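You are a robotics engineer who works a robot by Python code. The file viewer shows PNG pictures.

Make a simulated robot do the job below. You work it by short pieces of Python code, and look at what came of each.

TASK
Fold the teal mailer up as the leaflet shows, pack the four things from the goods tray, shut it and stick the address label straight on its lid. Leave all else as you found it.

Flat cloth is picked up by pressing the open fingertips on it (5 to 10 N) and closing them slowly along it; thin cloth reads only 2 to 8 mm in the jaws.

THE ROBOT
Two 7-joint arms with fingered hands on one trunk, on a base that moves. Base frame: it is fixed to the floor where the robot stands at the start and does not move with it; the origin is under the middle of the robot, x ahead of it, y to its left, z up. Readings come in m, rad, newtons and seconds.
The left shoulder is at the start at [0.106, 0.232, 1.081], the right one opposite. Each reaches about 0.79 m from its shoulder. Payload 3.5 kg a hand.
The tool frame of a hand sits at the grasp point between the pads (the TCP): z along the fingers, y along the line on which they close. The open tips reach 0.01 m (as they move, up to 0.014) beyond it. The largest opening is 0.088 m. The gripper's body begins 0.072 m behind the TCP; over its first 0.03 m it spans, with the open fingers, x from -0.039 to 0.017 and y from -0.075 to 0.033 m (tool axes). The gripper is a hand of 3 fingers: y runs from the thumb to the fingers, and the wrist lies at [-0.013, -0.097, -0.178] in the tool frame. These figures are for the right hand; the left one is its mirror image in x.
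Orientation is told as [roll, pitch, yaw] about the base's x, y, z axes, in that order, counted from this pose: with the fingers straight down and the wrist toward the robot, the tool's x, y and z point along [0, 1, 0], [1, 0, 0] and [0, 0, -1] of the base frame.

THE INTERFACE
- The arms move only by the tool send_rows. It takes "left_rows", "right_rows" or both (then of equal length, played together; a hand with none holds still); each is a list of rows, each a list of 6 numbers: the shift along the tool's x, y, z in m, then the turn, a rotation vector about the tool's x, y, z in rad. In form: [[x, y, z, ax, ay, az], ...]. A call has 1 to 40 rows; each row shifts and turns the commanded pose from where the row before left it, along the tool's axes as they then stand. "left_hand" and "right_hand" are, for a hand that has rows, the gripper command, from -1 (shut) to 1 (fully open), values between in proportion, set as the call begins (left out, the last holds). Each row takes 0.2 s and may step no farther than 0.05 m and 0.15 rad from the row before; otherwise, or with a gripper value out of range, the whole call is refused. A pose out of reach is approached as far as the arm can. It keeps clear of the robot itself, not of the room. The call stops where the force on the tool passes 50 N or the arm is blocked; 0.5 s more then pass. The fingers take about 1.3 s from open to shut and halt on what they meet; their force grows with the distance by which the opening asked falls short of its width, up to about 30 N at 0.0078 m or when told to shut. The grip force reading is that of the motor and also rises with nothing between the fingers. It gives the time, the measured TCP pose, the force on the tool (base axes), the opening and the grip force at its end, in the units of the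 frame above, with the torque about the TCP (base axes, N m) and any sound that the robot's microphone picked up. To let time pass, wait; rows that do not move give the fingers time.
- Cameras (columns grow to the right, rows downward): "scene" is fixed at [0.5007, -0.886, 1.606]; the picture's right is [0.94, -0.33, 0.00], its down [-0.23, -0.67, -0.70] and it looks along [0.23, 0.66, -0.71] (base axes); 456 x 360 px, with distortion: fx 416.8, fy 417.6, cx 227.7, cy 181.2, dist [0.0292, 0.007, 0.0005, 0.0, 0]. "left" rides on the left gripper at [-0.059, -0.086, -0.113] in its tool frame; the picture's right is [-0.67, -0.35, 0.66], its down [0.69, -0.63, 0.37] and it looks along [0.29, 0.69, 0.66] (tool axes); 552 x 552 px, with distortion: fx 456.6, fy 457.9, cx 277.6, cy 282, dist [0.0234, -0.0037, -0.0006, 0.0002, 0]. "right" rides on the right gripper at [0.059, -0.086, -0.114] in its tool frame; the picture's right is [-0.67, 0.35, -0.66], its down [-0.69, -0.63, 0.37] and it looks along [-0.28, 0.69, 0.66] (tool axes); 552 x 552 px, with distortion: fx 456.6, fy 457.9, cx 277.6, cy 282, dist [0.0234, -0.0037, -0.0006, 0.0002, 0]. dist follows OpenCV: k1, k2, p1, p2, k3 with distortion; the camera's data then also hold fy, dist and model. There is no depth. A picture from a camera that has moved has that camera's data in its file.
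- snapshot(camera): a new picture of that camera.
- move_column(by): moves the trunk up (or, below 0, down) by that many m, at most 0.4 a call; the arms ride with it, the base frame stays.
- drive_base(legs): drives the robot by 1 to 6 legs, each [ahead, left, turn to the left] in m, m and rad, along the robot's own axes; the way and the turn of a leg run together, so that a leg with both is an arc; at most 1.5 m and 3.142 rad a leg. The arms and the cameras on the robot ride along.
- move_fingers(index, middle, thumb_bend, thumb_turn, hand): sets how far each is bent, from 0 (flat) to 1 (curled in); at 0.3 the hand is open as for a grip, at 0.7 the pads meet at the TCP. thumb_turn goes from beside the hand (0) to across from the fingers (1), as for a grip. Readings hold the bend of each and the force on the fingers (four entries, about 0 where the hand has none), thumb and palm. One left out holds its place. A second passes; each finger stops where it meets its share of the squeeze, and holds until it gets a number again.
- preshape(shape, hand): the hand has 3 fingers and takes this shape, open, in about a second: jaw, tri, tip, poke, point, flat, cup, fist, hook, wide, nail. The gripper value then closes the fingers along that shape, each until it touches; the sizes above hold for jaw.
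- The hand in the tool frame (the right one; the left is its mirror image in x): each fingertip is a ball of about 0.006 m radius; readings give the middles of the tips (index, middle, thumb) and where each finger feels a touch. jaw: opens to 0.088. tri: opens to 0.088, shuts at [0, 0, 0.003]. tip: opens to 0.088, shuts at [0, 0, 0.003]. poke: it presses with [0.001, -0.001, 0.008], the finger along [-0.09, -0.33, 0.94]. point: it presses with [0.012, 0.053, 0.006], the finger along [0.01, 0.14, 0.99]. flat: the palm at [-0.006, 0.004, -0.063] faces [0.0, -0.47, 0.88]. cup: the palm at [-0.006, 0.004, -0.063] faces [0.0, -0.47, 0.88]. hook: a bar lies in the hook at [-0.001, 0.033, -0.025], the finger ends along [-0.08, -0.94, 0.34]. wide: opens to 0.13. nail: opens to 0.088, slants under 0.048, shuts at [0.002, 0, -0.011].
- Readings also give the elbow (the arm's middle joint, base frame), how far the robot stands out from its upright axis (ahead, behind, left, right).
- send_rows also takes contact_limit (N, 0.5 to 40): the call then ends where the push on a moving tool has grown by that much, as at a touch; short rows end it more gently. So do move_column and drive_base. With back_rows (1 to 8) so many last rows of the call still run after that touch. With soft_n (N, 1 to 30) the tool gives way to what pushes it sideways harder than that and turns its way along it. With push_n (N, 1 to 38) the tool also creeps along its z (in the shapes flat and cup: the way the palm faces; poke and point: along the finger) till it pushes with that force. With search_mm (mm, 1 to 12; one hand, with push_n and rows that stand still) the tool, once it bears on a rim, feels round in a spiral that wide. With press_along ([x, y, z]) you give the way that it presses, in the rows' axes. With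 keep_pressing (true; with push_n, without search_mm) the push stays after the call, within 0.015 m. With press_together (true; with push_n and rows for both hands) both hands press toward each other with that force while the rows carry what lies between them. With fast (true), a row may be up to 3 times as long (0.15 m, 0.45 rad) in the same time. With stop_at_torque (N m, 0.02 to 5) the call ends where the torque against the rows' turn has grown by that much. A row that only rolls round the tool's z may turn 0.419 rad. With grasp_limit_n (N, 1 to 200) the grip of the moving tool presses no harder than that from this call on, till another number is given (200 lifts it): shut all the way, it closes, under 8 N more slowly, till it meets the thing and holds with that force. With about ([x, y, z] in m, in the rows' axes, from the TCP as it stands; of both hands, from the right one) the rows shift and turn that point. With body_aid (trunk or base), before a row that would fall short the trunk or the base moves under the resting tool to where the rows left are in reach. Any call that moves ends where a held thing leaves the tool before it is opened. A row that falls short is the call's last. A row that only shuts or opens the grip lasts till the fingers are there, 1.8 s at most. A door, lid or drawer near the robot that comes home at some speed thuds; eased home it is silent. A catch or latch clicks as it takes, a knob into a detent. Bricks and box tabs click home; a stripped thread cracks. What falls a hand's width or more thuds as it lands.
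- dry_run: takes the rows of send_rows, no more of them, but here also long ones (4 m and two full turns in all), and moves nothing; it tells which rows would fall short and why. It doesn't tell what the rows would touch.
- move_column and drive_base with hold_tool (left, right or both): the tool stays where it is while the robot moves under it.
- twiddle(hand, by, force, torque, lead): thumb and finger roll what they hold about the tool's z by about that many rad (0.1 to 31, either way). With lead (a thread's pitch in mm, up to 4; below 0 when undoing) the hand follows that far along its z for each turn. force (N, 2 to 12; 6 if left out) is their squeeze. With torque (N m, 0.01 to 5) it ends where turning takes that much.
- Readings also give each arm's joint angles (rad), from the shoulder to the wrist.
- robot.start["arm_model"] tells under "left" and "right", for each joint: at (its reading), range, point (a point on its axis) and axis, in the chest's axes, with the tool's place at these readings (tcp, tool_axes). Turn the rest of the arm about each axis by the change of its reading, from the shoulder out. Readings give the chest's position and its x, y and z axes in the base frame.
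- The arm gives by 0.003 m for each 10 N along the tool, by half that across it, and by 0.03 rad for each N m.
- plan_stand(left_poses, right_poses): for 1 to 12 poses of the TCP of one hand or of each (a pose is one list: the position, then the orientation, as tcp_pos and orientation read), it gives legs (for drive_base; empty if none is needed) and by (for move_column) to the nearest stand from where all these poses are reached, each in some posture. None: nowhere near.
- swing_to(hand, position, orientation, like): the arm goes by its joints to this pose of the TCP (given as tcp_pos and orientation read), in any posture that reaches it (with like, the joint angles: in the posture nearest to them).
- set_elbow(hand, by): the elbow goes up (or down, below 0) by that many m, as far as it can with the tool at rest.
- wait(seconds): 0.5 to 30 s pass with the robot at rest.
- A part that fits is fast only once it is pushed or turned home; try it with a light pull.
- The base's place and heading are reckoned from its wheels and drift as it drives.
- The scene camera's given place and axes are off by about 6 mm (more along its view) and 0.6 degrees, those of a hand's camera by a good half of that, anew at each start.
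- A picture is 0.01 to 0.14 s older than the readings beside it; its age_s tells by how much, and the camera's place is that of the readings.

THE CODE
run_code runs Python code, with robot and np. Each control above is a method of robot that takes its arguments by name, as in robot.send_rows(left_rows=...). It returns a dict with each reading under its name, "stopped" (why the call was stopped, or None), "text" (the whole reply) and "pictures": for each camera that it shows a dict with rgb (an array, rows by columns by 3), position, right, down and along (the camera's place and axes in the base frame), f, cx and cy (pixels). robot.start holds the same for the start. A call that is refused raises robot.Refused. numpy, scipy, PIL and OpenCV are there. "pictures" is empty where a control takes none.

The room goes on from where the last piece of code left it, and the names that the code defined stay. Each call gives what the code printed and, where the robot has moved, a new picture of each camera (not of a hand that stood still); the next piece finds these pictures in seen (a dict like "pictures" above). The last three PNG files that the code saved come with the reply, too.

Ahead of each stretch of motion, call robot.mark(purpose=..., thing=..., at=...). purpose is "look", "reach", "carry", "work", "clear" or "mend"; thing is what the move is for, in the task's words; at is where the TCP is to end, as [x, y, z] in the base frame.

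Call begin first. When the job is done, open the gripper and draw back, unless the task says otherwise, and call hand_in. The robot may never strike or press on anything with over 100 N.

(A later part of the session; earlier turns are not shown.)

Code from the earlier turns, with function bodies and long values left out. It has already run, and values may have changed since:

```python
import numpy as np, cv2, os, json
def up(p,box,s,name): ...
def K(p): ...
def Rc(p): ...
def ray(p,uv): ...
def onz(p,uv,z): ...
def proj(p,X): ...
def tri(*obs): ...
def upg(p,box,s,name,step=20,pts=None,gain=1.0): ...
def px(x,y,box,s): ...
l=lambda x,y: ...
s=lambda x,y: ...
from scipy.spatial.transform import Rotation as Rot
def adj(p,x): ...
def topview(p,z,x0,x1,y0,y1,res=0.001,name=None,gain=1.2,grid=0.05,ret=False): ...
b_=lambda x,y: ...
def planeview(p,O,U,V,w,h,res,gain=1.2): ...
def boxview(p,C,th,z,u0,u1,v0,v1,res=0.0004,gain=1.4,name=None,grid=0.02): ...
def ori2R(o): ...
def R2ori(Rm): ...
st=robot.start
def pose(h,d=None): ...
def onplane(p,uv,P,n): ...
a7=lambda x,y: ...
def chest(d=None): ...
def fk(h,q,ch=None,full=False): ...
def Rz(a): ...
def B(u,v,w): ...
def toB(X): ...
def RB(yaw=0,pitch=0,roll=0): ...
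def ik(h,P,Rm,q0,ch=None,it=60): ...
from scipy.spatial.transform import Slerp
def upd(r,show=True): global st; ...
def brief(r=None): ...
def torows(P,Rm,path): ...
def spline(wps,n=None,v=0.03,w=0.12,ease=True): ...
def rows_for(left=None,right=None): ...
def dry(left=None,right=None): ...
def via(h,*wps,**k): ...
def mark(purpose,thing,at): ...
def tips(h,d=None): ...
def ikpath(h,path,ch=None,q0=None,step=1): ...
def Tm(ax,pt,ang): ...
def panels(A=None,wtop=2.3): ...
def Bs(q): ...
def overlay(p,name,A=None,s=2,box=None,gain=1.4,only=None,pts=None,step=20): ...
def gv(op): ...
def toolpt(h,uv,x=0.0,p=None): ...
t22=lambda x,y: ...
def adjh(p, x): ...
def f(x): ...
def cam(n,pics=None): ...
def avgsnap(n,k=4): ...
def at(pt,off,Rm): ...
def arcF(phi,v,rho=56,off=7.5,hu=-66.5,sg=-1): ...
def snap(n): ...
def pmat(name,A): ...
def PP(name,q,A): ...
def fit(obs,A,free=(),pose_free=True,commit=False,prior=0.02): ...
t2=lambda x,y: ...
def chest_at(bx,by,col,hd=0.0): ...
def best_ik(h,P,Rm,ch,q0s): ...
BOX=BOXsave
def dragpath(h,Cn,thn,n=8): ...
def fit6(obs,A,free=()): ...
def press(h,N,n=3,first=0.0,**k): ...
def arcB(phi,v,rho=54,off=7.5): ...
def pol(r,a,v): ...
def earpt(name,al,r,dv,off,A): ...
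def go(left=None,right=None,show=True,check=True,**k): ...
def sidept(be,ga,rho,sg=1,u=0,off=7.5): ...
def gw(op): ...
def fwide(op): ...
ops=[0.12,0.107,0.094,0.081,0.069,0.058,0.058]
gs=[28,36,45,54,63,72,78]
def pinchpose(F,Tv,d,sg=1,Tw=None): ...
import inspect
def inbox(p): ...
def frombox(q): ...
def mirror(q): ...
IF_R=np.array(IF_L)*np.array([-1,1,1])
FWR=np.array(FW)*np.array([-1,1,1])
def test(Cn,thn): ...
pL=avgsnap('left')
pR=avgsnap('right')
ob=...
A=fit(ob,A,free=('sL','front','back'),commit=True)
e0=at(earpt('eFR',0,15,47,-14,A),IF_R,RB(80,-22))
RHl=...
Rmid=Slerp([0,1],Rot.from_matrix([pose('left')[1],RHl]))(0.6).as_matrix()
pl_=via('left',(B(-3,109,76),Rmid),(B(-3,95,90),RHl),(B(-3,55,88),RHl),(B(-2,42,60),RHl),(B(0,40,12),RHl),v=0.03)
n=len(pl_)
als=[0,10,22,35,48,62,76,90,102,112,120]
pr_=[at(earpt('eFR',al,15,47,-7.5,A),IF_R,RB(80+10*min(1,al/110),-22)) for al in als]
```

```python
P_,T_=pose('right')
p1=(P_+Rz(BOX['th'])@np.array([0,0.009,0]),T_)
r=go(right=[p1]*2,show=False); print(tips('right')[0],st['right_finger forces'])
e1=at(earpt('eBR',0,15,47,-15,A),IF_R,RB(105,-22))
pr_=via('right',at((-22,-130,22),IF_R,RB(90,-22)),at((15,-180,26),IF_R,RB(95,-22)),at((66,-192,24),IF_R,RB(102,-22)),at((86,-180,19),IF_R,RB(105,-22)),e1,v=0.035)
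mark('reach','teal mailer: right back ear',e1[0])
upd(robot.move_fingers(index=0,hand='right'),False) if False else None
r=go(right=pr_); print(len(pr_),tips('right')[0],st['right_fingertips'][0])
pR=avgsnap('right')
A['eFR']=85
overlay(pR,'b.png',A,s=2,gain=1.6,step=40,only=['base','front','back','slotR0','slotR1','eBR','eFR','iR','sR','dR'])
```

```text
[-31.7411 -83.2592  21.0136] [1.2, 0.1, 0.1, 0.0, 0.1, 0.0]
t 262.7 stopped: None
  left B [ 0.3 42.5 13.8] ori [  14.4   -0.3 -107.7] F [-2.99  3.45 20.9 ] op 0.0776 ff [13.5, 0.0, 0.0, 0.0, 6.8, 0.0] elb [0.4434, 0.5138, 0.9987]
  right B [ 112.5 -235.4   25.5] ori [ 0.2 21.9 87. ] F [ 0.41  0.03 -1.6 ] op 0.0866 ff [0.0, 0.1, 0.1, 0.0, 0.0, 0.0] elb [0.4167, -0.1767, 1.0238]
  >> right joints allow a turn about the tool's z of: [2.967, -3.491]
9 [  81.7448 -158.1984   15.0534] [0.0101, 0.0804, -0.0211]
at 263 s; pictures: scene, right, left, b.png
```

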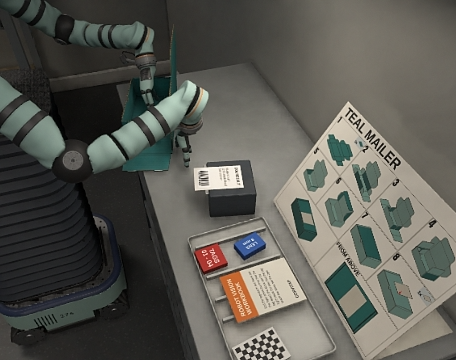

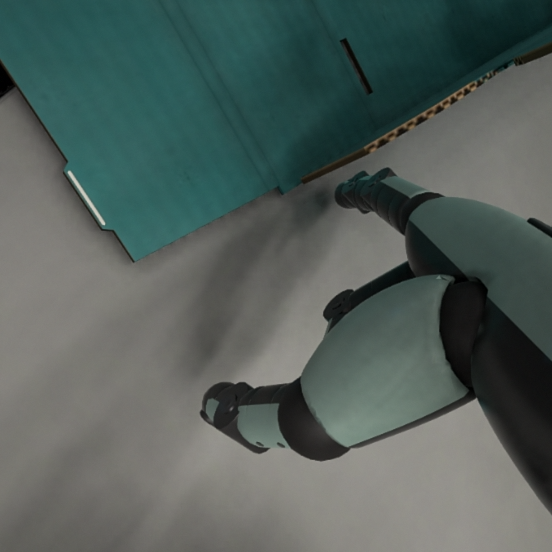

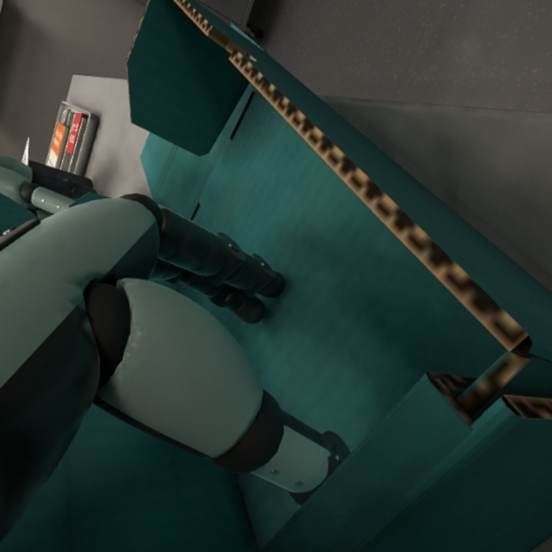

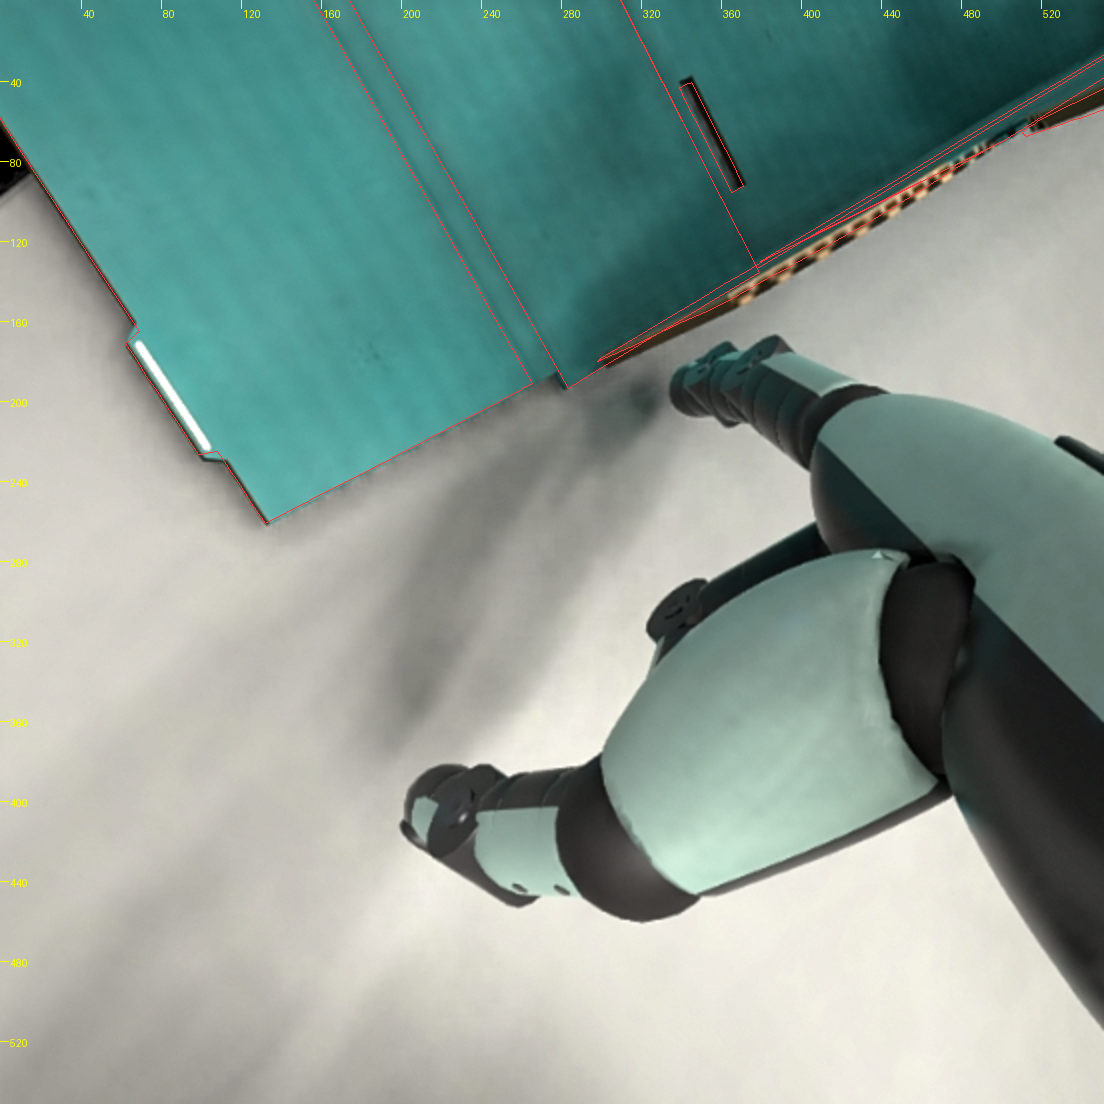

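```python
als=[0,10,22,35,48,62,76,90,102,112,120,127]
pr_=[at(earpt('eBR',al,15,47,-7.5,A),IF_R,RB(105-25*min(1,al/110),-22)) for al in als]
mark('work','teal mailer: right back ear',pr_[-1][0])
r=go(right=pr_,contact_limit=7)
print(tips('right')[0],earpt('eBR',127,15,47,-7.5,A))
```

```text
t 268.6 stopped: None
  left B [-0.3 42.4 11.2] ori [  14.4   -0.3 -107.7] F [-2.39  0.91 20.4 ] op 0.077 ff [13.3, 0.1, 0.1, 0.1, 7.3, 0.1] elb [0.4421, 0.5134, 0.9984]
  right B [  21.1 -171.1   28.7] ori [-0.1 21.9 62.7] F [-1.41 -1.19 -0.5 ] op 0.0835 ff [1.5, 0.1, 0.1, 0.0, 0.0, 0.0] elb [0.3818, -0.1762, 0.995]
  >> right joints allow a turn about the tool's z of: [2.269, -1.92]
[ 34.1648 -93.0842  15.4718] (np.float64(25.375615462720084), np.float64(-87.20446023720841), np.float64(18.67653311554733))
at 269 s; pictures: scene, right
```

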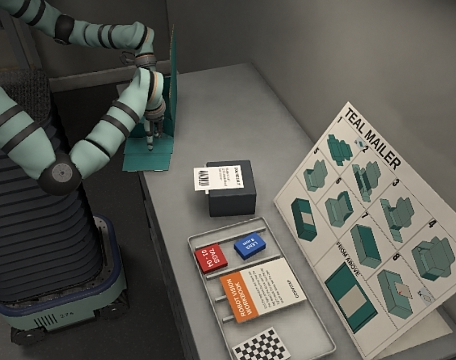

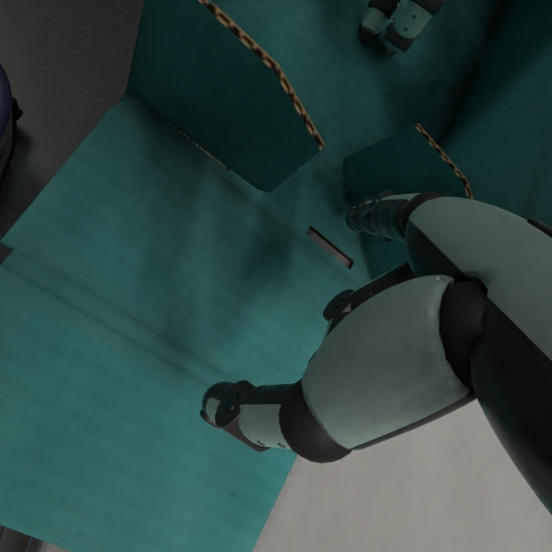

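```python
u0=-46
w1=at((18,-150,30),IF_R,RB(85,-20)); w2=at((-15,-230,48),IF_R,RB(90,0)); w3=at((u0,-279,38),FWR,RB(90,22))
under=at((u0,-235,-19),FWR,RB(90,38))
mark('reach','teal mailer: right side wall',under[0])
r=go(right=via('right',w1,w2,w3,v=0.04),show=False); print(tips('right'))
upd(robot.preshape(shape='wide',hand='right'),False); print(tips('right'),st['right_fingertips'])
pL=avgsnap('left'); pR=avgsnap('right')
A['eFR']=90;A['eBR']=90
overlay(pR,'b.png',A,s=2,gain=1.6,step=40,only=['base','front','back','slotR0','slotR1','eBR','eFR','iR','sR','dR'])
overlay(pL,'a.png',A,s=3,box=(0,0,330,330),gain=1.6,step=40,only=['base','front','back','slotR0','slotR1','eBR','eFR','iR','sR','dR'])
brief()
```

```text
[[ -58.1511 -273.3235   51.0136]
 [ -41.7494 -364.9711   35.5916]
 [ -54.0742 -355.9533   -7.7303]]
[[ -55.2257 -279.6299   39.6911]
 [ -39.9618 -283.2494   32.2507]
 [ -48.8298 -409.2114  -13.1823]] [[0.0062, 0.0705, -0.013], [-0.0091, 0.0645, -0.0074], [-0.0011, -0.0694, -0.0114]]
t 273.2 stopped: None
  left B [-0.8 41.9 12.4] ori [  14.6   -0.7 -107.7] F [-1.95  3.47 20.8 ] op 0.0755 ff [15.1, 0.1, 0.1, 0.0, 5.1, 0.0] elb [0.444, 0.5149, 0.9981]
  right B [ -49.5 -340.5    1.7] ori [  0.1 -21.5  71.8] F [0.26 0.82 0.3 ] op 0.1278 ff [0.0, 0.0, 0.0, 0.0, 0.0, 0.0] elb [0.1799, -0.2003, 0.976]
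at 273 s; pictures: scene, right, b.png, a.png
```

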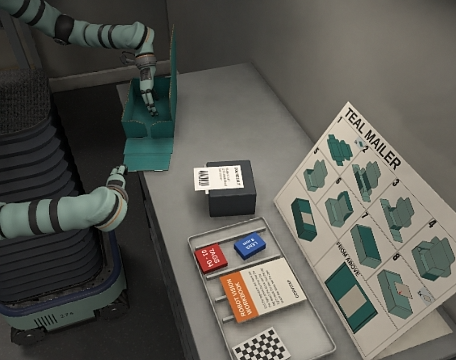

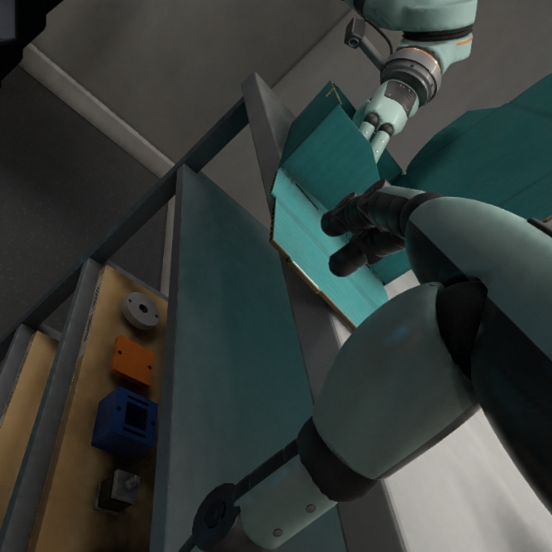

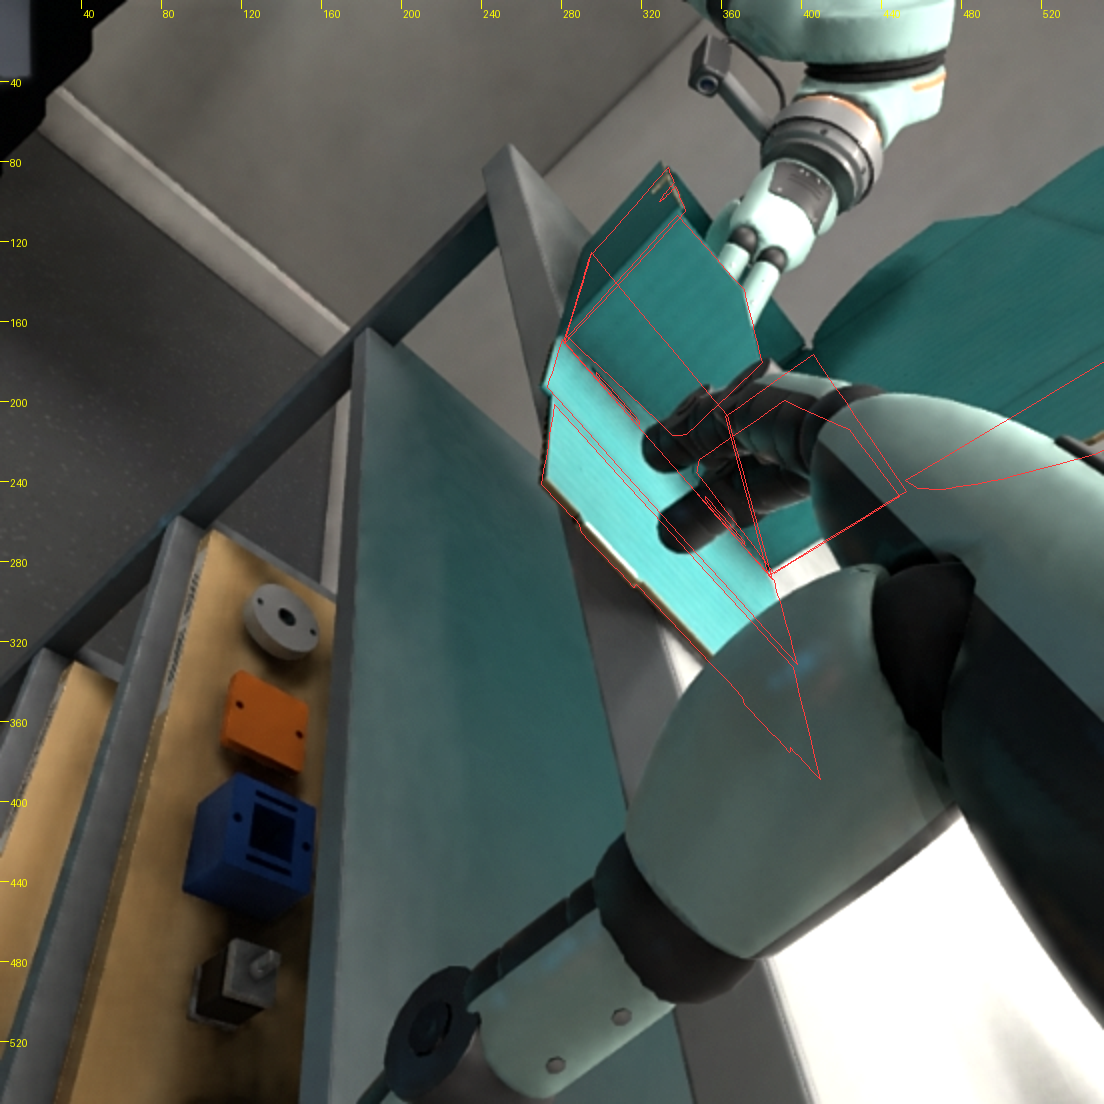

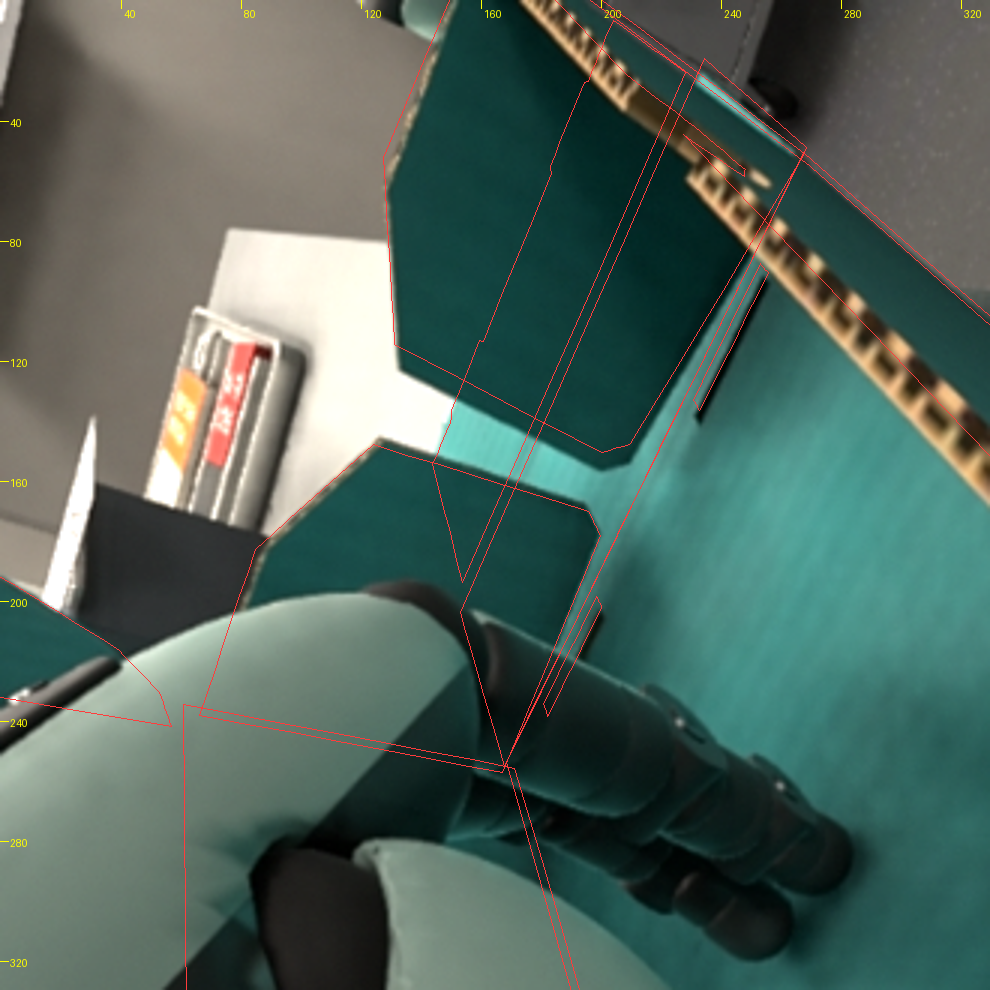

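```python
pr_=via('right',at((u0,-272,-2),FWR,RB(90,31)),at((u0,-254,-19),FWR,RB(90,37)),at((u0,-235,-17),FWR,RB(90,38)),v=0.025)
r=go(right=pr_,show=False); print(tips('right'),st['right_force'])
def side1(be):
    uu=u0*np.clip((75-be)/60,0,1)
    return at(sidept(be,28*(be/90)**2,46,sg=-1,u=uu),FWR,RB(90,38-8*be/90))
pr_=[side1(b) for b in (-3,2,8,16,25,35,45,54,62)]
mark('work','teal mailer: right side wall',side1(90)[0])
r=go(right=pr_); print(tips('right'))
```

```text
[[ -55.1554 -235.8608  -17.3997]
 [ -40.2517 -235.9731  -18.4031]
 [ -48.7635 -346.9679 -104.8682]] [0.4, -0.2, 0.0]
t 277.3 stopped: None
  left B [-0.5 41.8 12.2] ori [  14.5   -0.7 -107.7] F [-0.88  2.76 19.4 ] op 0.0738 ff [15.4, 0.1, 0.1, 0.0, 4.5, 0.0] elb [0.4441, 0.5162, 0.9943]
  right B [ -10.1 -218.8   58.4] ori [  0.3 -32.5  72.4] F [-0.43 -1.29 -0.6 ] op 0.1298 ff [0.4, 0.4, 0.0, 0.1, 0.0, 0.0] elb [0.2439, -0.1651, 0.9494]
  >> right joints allow a turn about the tool's z of: [2.269, -3.491]
[[ -15.8905 -166.5265  106.6542]
 [   0.1962 -164.7995  106.067 ]
 [  -9.8296 -285.2036   30.9168]]
at 277 s; pictures: scene, right
```

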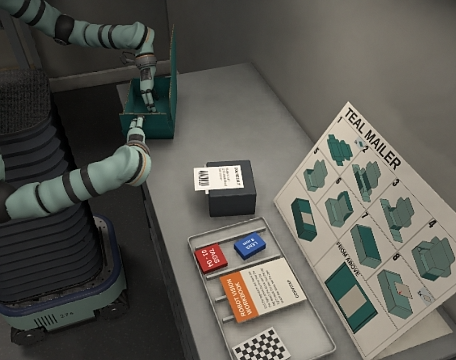

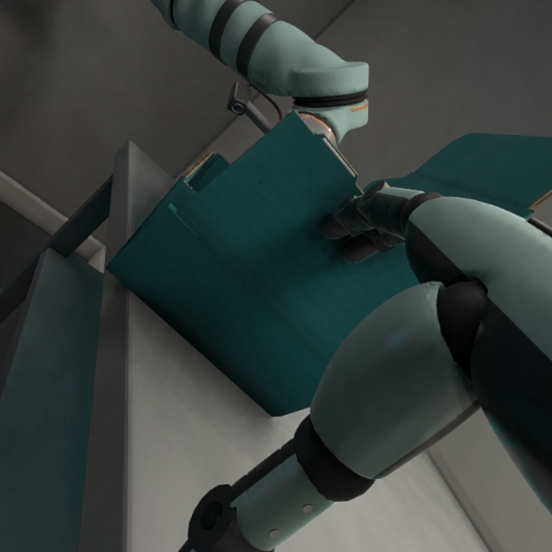

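```python
pr_=[side1(b) for b in (69,76,82,87,90)]
r=go(right=pr_); print(tips('right'))
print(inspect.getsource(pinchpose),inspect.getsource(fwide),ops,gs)
pL=avgsnap('left'); pR=avgsnap('right')
A2=dict(A,sR=90,r1R=17,r2R=11)
overlay(pR,'b.png',A2,s=2,gain=1.6,step=40,only=['front','iR','sR','rR','dR'])
overlay(pL,'a.png',A2,s=3,box=(0,0,330,330),gain=1.6,step=40,only=['slotR0','slotR1','eBR','eFR','iR','sR','dR'])
```

```text
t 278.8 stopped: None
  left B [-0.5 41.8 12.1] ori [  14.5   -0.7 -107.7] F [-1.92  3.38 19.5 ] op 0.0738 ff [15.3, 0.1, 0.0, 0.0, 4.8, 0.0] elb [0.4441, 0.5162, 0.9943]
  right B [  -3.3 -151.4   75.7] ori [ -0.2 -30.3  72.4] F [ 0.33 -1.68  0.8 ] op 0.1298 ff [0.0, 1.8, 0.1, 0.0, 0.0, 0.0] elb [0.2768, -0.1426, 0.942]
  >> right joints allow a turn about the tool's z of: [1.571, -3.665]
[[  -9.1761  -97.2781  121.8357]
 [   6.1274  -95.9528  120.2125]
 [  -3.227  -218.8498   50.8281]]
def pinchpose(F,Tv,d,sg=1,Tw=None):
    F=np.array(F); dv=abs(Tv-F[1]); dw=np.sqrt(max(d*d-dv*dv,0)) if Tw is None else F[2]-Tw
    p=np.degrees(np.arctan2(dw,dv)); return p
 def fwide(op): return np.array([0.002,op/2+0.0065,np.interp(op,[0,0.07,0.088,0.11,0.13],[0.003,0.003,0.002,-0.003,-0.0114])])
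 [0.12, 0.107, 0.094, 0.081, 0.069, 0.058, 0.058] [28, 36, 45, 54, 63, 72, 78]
at 279 s; pictures: scene, right, b.png, a.png
```

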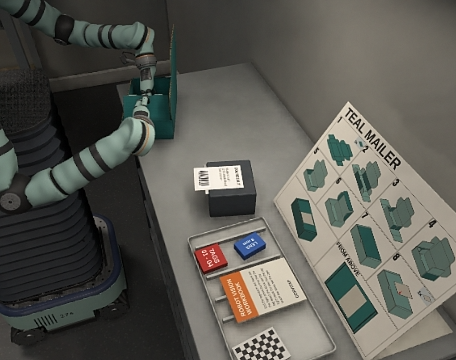

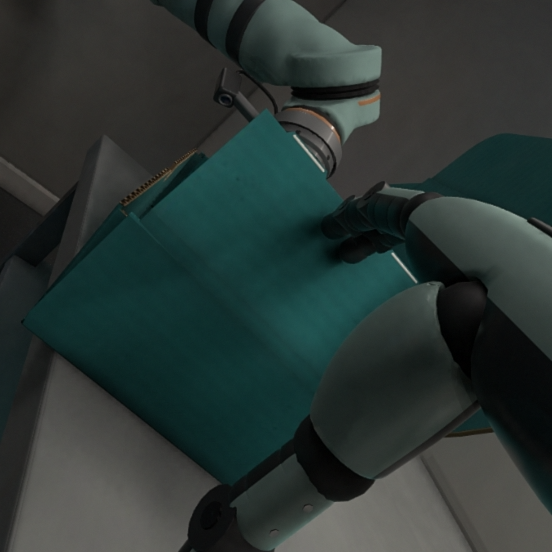

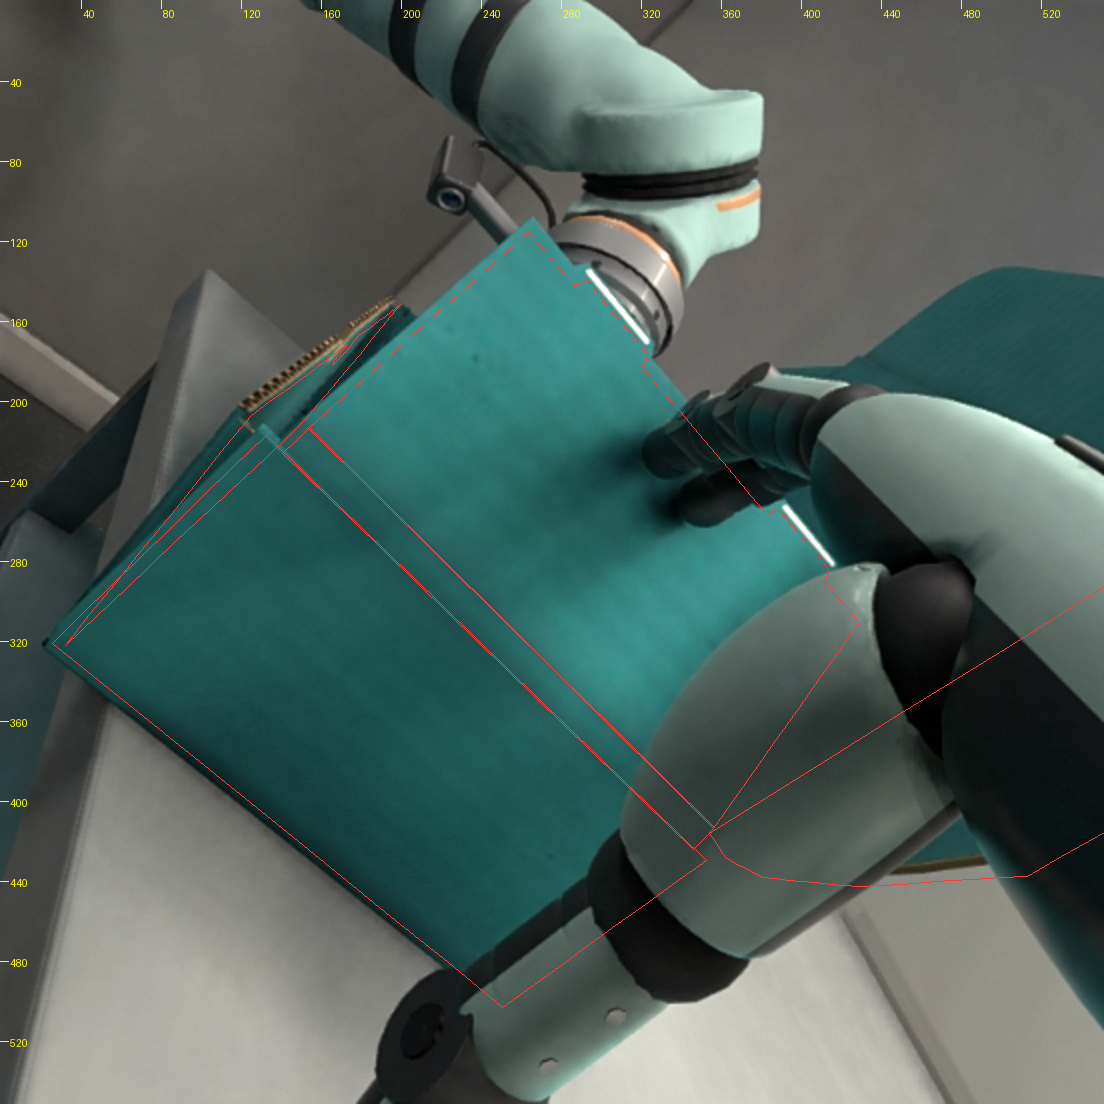

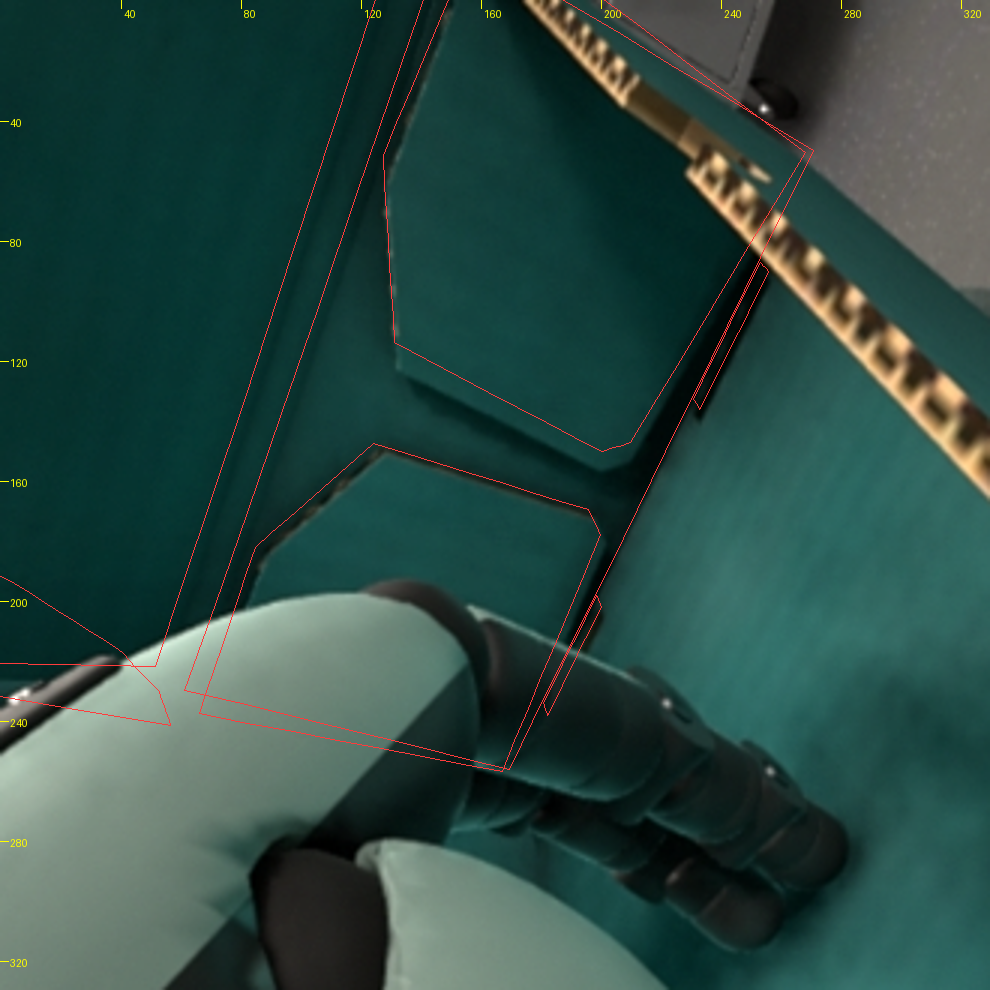

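```python
mx=np.array([-1,1,1])
pr_=[at(sidept(90,g,rh,sg=-1),fwide(op)*mx,RB(90,pt)) for op,g,rh,pt in zip(ops,gs,np.linspace(46,40,7),np.linspace(31,36,7))]
mark('work','teal mailer: right inner wall',B(0,-107,25))
r=go(right=pr_,right_hand=gw(0.058),grasp_limit_n=25); print(tips('right'))
if np.linalg.norm(st['right_force'])<6:
    g3=[86,94,102,110,118,126]
    pr_=[at(sidept(90,g,rh,sg=-1),(-0.002,0.033,0.003),RB(90,pt)) for g,rh,pt in zip(g3,np.linspace(42,52,6),np.linspace(31,8,6))]
    r=go(right=pr_); print(tips('right'))
```

```text
t 280.7 stopped: None
  left B [-0.5 42.  12.1] ori [  14.4   -0.6 -107.5] F [-1.12  4.16 20.1 ] op 0.0738 ff [15.6, 0.1, 0.0, 0.0, 4.4, 0.0] elb [0.4441, 0.5162, 0.9943]
  right B [   0.5 -103.    65.8] ori [  0.1 -35.8  71.8] F [-1.09 -4.13  0.2 ] op 0.033 ff [3.1, 0.0, 0.0, 0.1, 5.3, 0.1] elb [0.2911, -0.1023, 0.9295]
  >> right joints allow a turn about the tool's z of: [1.222, -3.665]
[[  -3.5579  -82.9471   76.2945]
 [   9.5621  -80.3006   79.8513]
 [  -0.6134 -119.5869   48.9408]]
t 282.5 stopped: None
  left B [-0.5 42.  12.1] ori [  14.4   -0.7 -107.7] F [-0.96  2.   19.1 ] op 0.0739 ff [14.2, 0.1, 0.0, 0.0, 5.6, 0.1] elb [0.4441, 0.5162, 0.9943]
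  right B [ -3.7 -90.9  41.3] ori [ 0.  -8.3 72.2] F [0.   0.32 1.8 ] op 0.0609 ff [0.5, 1.3, 0.0, 0.0, 0.0, 0.0] elb [0.3368, -0.1228, 0.9445]
  >> right joints allow a turn about the tool's z of: [1.396, -4.014]
[[  -8.8483  -54.7996   41.6871]
 [   5.5512  -55.3655   42.0112]
 [  -4.4168 -126.6282   33.1922]]
at 283 s; pictures: scene, right
```

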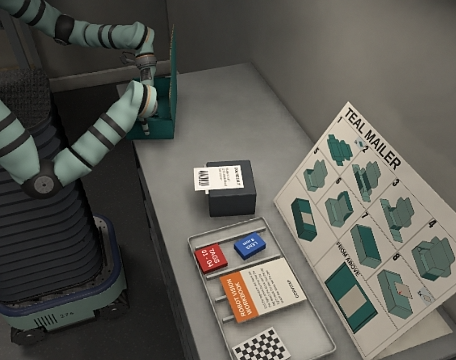

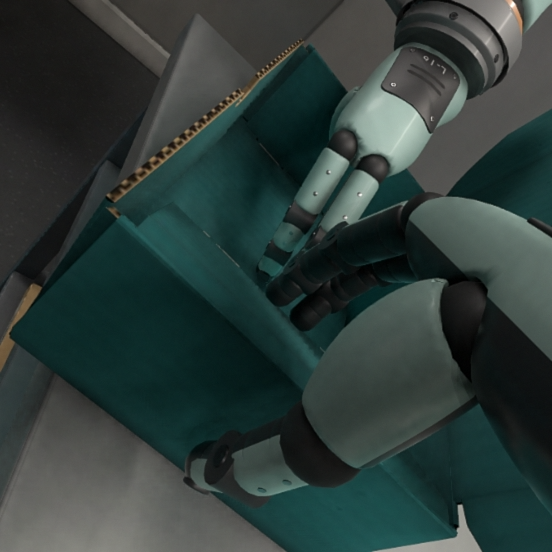

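```python
t1=(B(0,-99,29),RB(90,1)); t2_=(B(0,-107,25),RB(90,0))
r=go(right=via('right',t1,n=4),right_hand=gw(0.031)); print(tips('right'))
r=go(right=via('right',t2_,n=4)+[t2_]*2,right_hand=-1); print(tips('right'),st['right_touch'])
```

```text
t 283.9 stopped: stopped in row 4 (right hand): the held thing left the tool; the commanded pose is now the measured one
  left B [ 0.4 41.3 11.7] ori [  14.4   -0.6 -107.7] F [-2.22  2.02 20.3 ] op 0.0739 ff [14.2, 0.0, 0.0, 0.0, 5.9, 0.0] elb [0.4441, 0.5162, 0.9943]
  right B [ -0.5 -95.2  29.7] ori [ 0.2 -2.2 72.6] F [-0.64 -0.31  0.  ] op 0.0417 ff [0.9, 1.1, 0.0, 0.1, 2.6, 0.1] elb [0.3514, -0.1256, 0.9514]
  >> right joints allow a turn about the tool's z of: [1.571, -4.014] | stopped in row 4 (right hand): the held thing left the tool; the commanded pose is now the measured one
[[  -5.9258  -66.6805   27.2309]
 [   7.8719  -65.8228   27.9064]
 [   0.2978 -119.9179   25.5288]]
t 285.8 stopped: None
  left B [ 0.4 41.4 11.7] ori [  14.4   -0.6 -107.6] F [-1.43  1.85 19.6 ] op 0.0739 ff [13.6, 0.0, 0.1, 0.1, 6.1, 0.0] elb [0.4441, 0.5162, 0.9943]
  right B [  -1.5 -106.8   27.4] ori [ 0.1 -0.5 72.5] F [0.37 2.11 1.3 ] op 0.0227 ff [10.3, 6.9, 0.1, 0.0, 14.8, 0.0] elb [0.347, -0.134, 0.9562]
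  >> right joints allow a turn about the tool's z of: [1.571, -4.014]
[[  -6.9307  -87.8278   24.5574]
 [   7.3649  -86.9548   24.4495]
 [  -1.9748 -118.4142   25.8077]] [[0.0052, 0.0159, 0.0043], [-0.0097, 0.0155, 0.005], [0.0005, -0.008, 0.0015]]
at 286 s; pictures: scene, right
```

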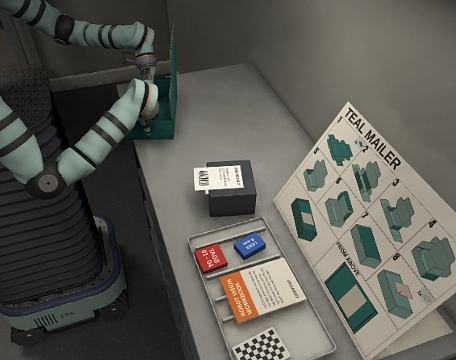

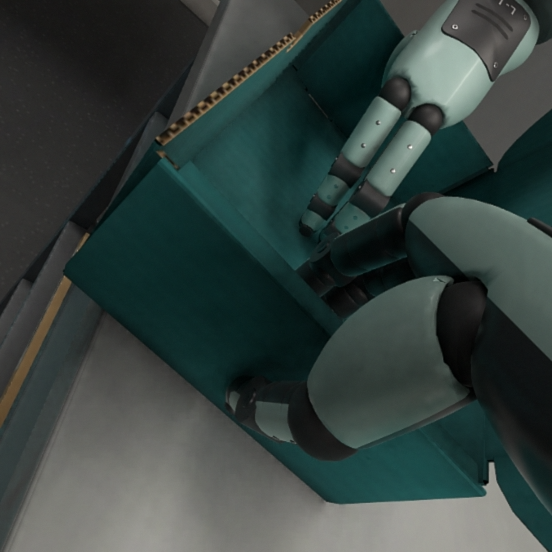

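```python
t3=(B(-1.5,-109.5,26.5),RB(90,0))
r=go(right=via('right',t3,n=3)+[t3]*2,right_hand=-1,grasp_limit_n=200); print(tips('right'),st['right_touch'],st['right_grip_force'])
```

```text
t 287.1 stopped: None
  left B [ 0.4 41.  11.7] ori [  14.4   -0.7 -107.7] F [-0.6   2.85 20.  ] op 0.0739 ff [15.3, 0.0, 0.0, 0.0, 4.5, 0.1] elb [0.4441, 0.5162, 0.9943]
  right B [  -0.1 -111.5   26.8] ori [ 0.   0.3 72.1] F [-1.01 -5.05  2.2 ] op 0.0131 ff [11.5, 7.5, 0.0, 0.1, 23.5, 0.0] elb [0.3476, -0.1366, 0.9576]
  >> right joints allow a turn about the tool's z of: [1.571, -4.014]
[[  -3.9142 -101.9165   26.3424]
 [   8.9881 -100.7513   24.7352]
 [  -0.3432 -116.7202   26.9312]] [[0.0042, 0.0062, 0.0016], [-0.0097, 0.0072, 0.0024], [-0.0006, -0.0017, 0.0001]] 30.0
at 287 s; pictures: scene, right
```

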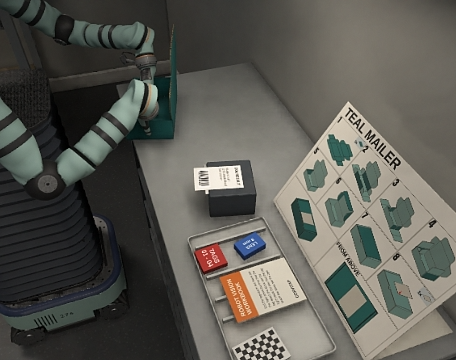

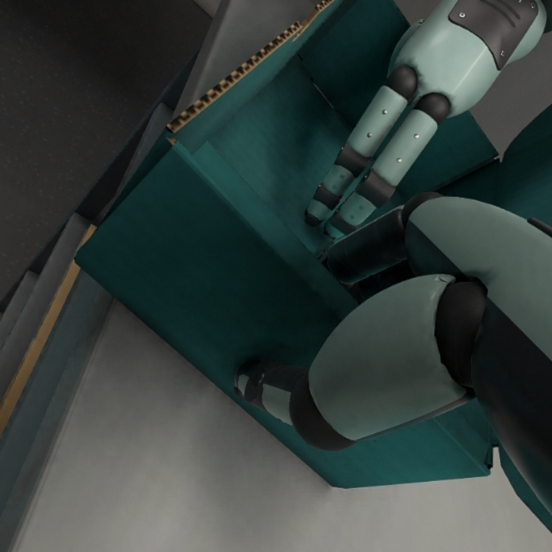

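```python
pL=avgsnap('left')
upg(pL,(100,0,330,260),4,'a.png',step=20,gain=2.2)
Cn=(0.656,0.06); thn=np.radians(1)
pr_=[pose('right')]+dragpath('right',Cn,thn,9)
PL,RL_=pose('left'); up_=np.array([0,0,0.013])
pl_=[(PL+up_*0.9,RL_)]+[(p_+up_,T_) for p_,T_ in dragpath('left',Cn,thn,9)]
dry(left=pl_,right=pr_)
ikpath('left',pl_,step=40); ikpath('right',pr_,step=40)
```

```text
every row is in reach
left fingertips at the last pose, as now bent (base frame): [[0.656, 0.058, 0.851], [0.667, 0.059, 0.854], [0.659, 0.145, 0.852]]
right fingertips at the last pose, as now bent (base frame): [[0.653, -0.041, 0.864], [0.666, -0.04, 0.863], [0.657, -0.056, 0.865]]
0 [ 0.72  0.34 -0.65  1.49  1.59 -1.51 -0.74] 0.0 0.0 [0.45 0.51 1.  ]
9 [ 0.79  0.06 -0.74  1.38  1.11 -1.33 -0.31] 0.0 0.0 [0.45 0.43 1.  ]
0 [ 0.34  0.43 -0.25  1.87  1.53 -1.81 -0.14] 0.0 0.0 [ 0.34 -0.13  0.96]
9 [ 0.5   0.62 -0.14  1.43  1.98 -2.03 -0.64] 0.0 0.0 [ 0.39 -0.18  1.01]
at 287 s; pictures: scene, a.png
```

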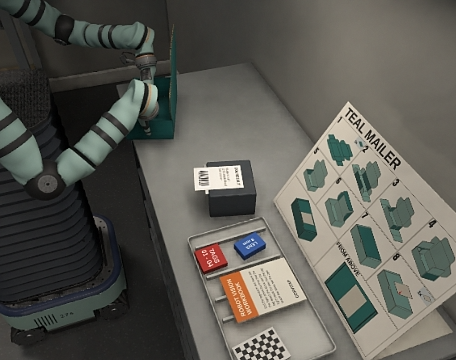

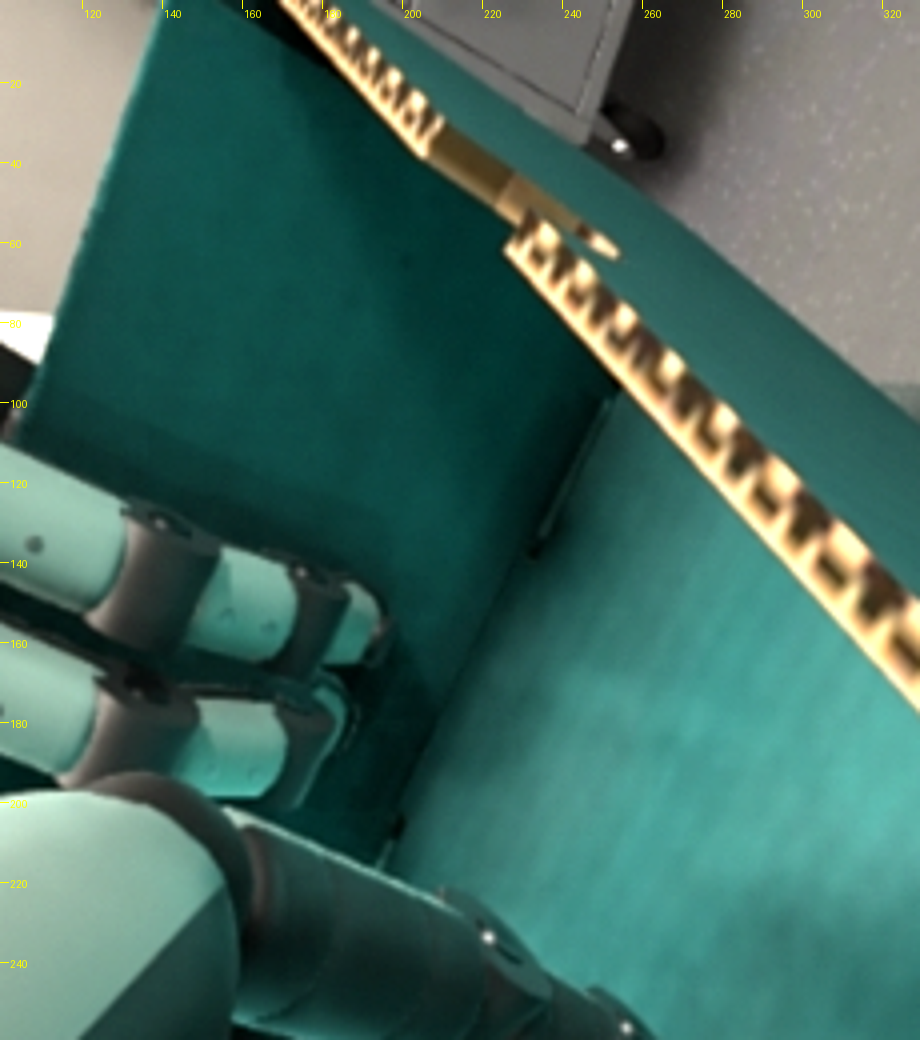

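```python
mark('carry','teal mailer',pr_[-1][0])
r=go(left=pl_,right=pr_,show=False)
BOX['C']=np.r_[Cn,0.8402]; BOX['th']=thn
brief(); print(tips('left'),tips('right'))
pL=avgsnap('left'); pR=avgsnap('right'); pS=avgsnap('scene')
A.update(sL=90,r1L=90,r2L=90,sR=90,r1R=90,r2R=90,eFL=90,eBL=90)
overlay(pR,'b.png',A,s=2,gain=1.6,step=40,only=['front','sR','rR','back','base','rL','lid','dL','dR'])
overlay(pL,'a.png',A,s=2,gain=1.6,step=40,only=['front','sR','rR','back','base','rL','slotR0','slotR1'])
```

```text
t 289.9 stopped: None
  left B [-0.1 41.9 15.3] ori [ 14.4   0.4 -88.9] F [0.51 0.69 0.3 ] op 0.0756 ff [0.0, 0.0, 0.0, 0.0, 0.1, 0.0] elb [0.4662, 0.4383, 1.0098]
  right B [   1.5 -113.3   24.5] ori [-0.2  0.2 90.8] F [-0.91 -0.48  5.2 ] op 0.0125 ff [14.1, 9.3, 0.0, 0.1, 23.0, 0.0] elb [0.388, -0.1828, 1.005]
  >> left joints allow a turn about the tool's z of: [1.222, -1.047] | right joints allow a turn about the tool's z of: [2.618, -3.316]
[[-4.0079 -1.2678 10.8707]
 [ 9.9136 -2.1749 14.5517]
 [ 1.5022 86.8389 11.2844]] [[  -1.3354 -102.7426   22.446 ]
 [  12.5612 -103.286    22.9036]
 [   1.3048 -118.5427   24.62  ]]
at 290 s; pictures: scene, right, left, b.png, a.png
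```

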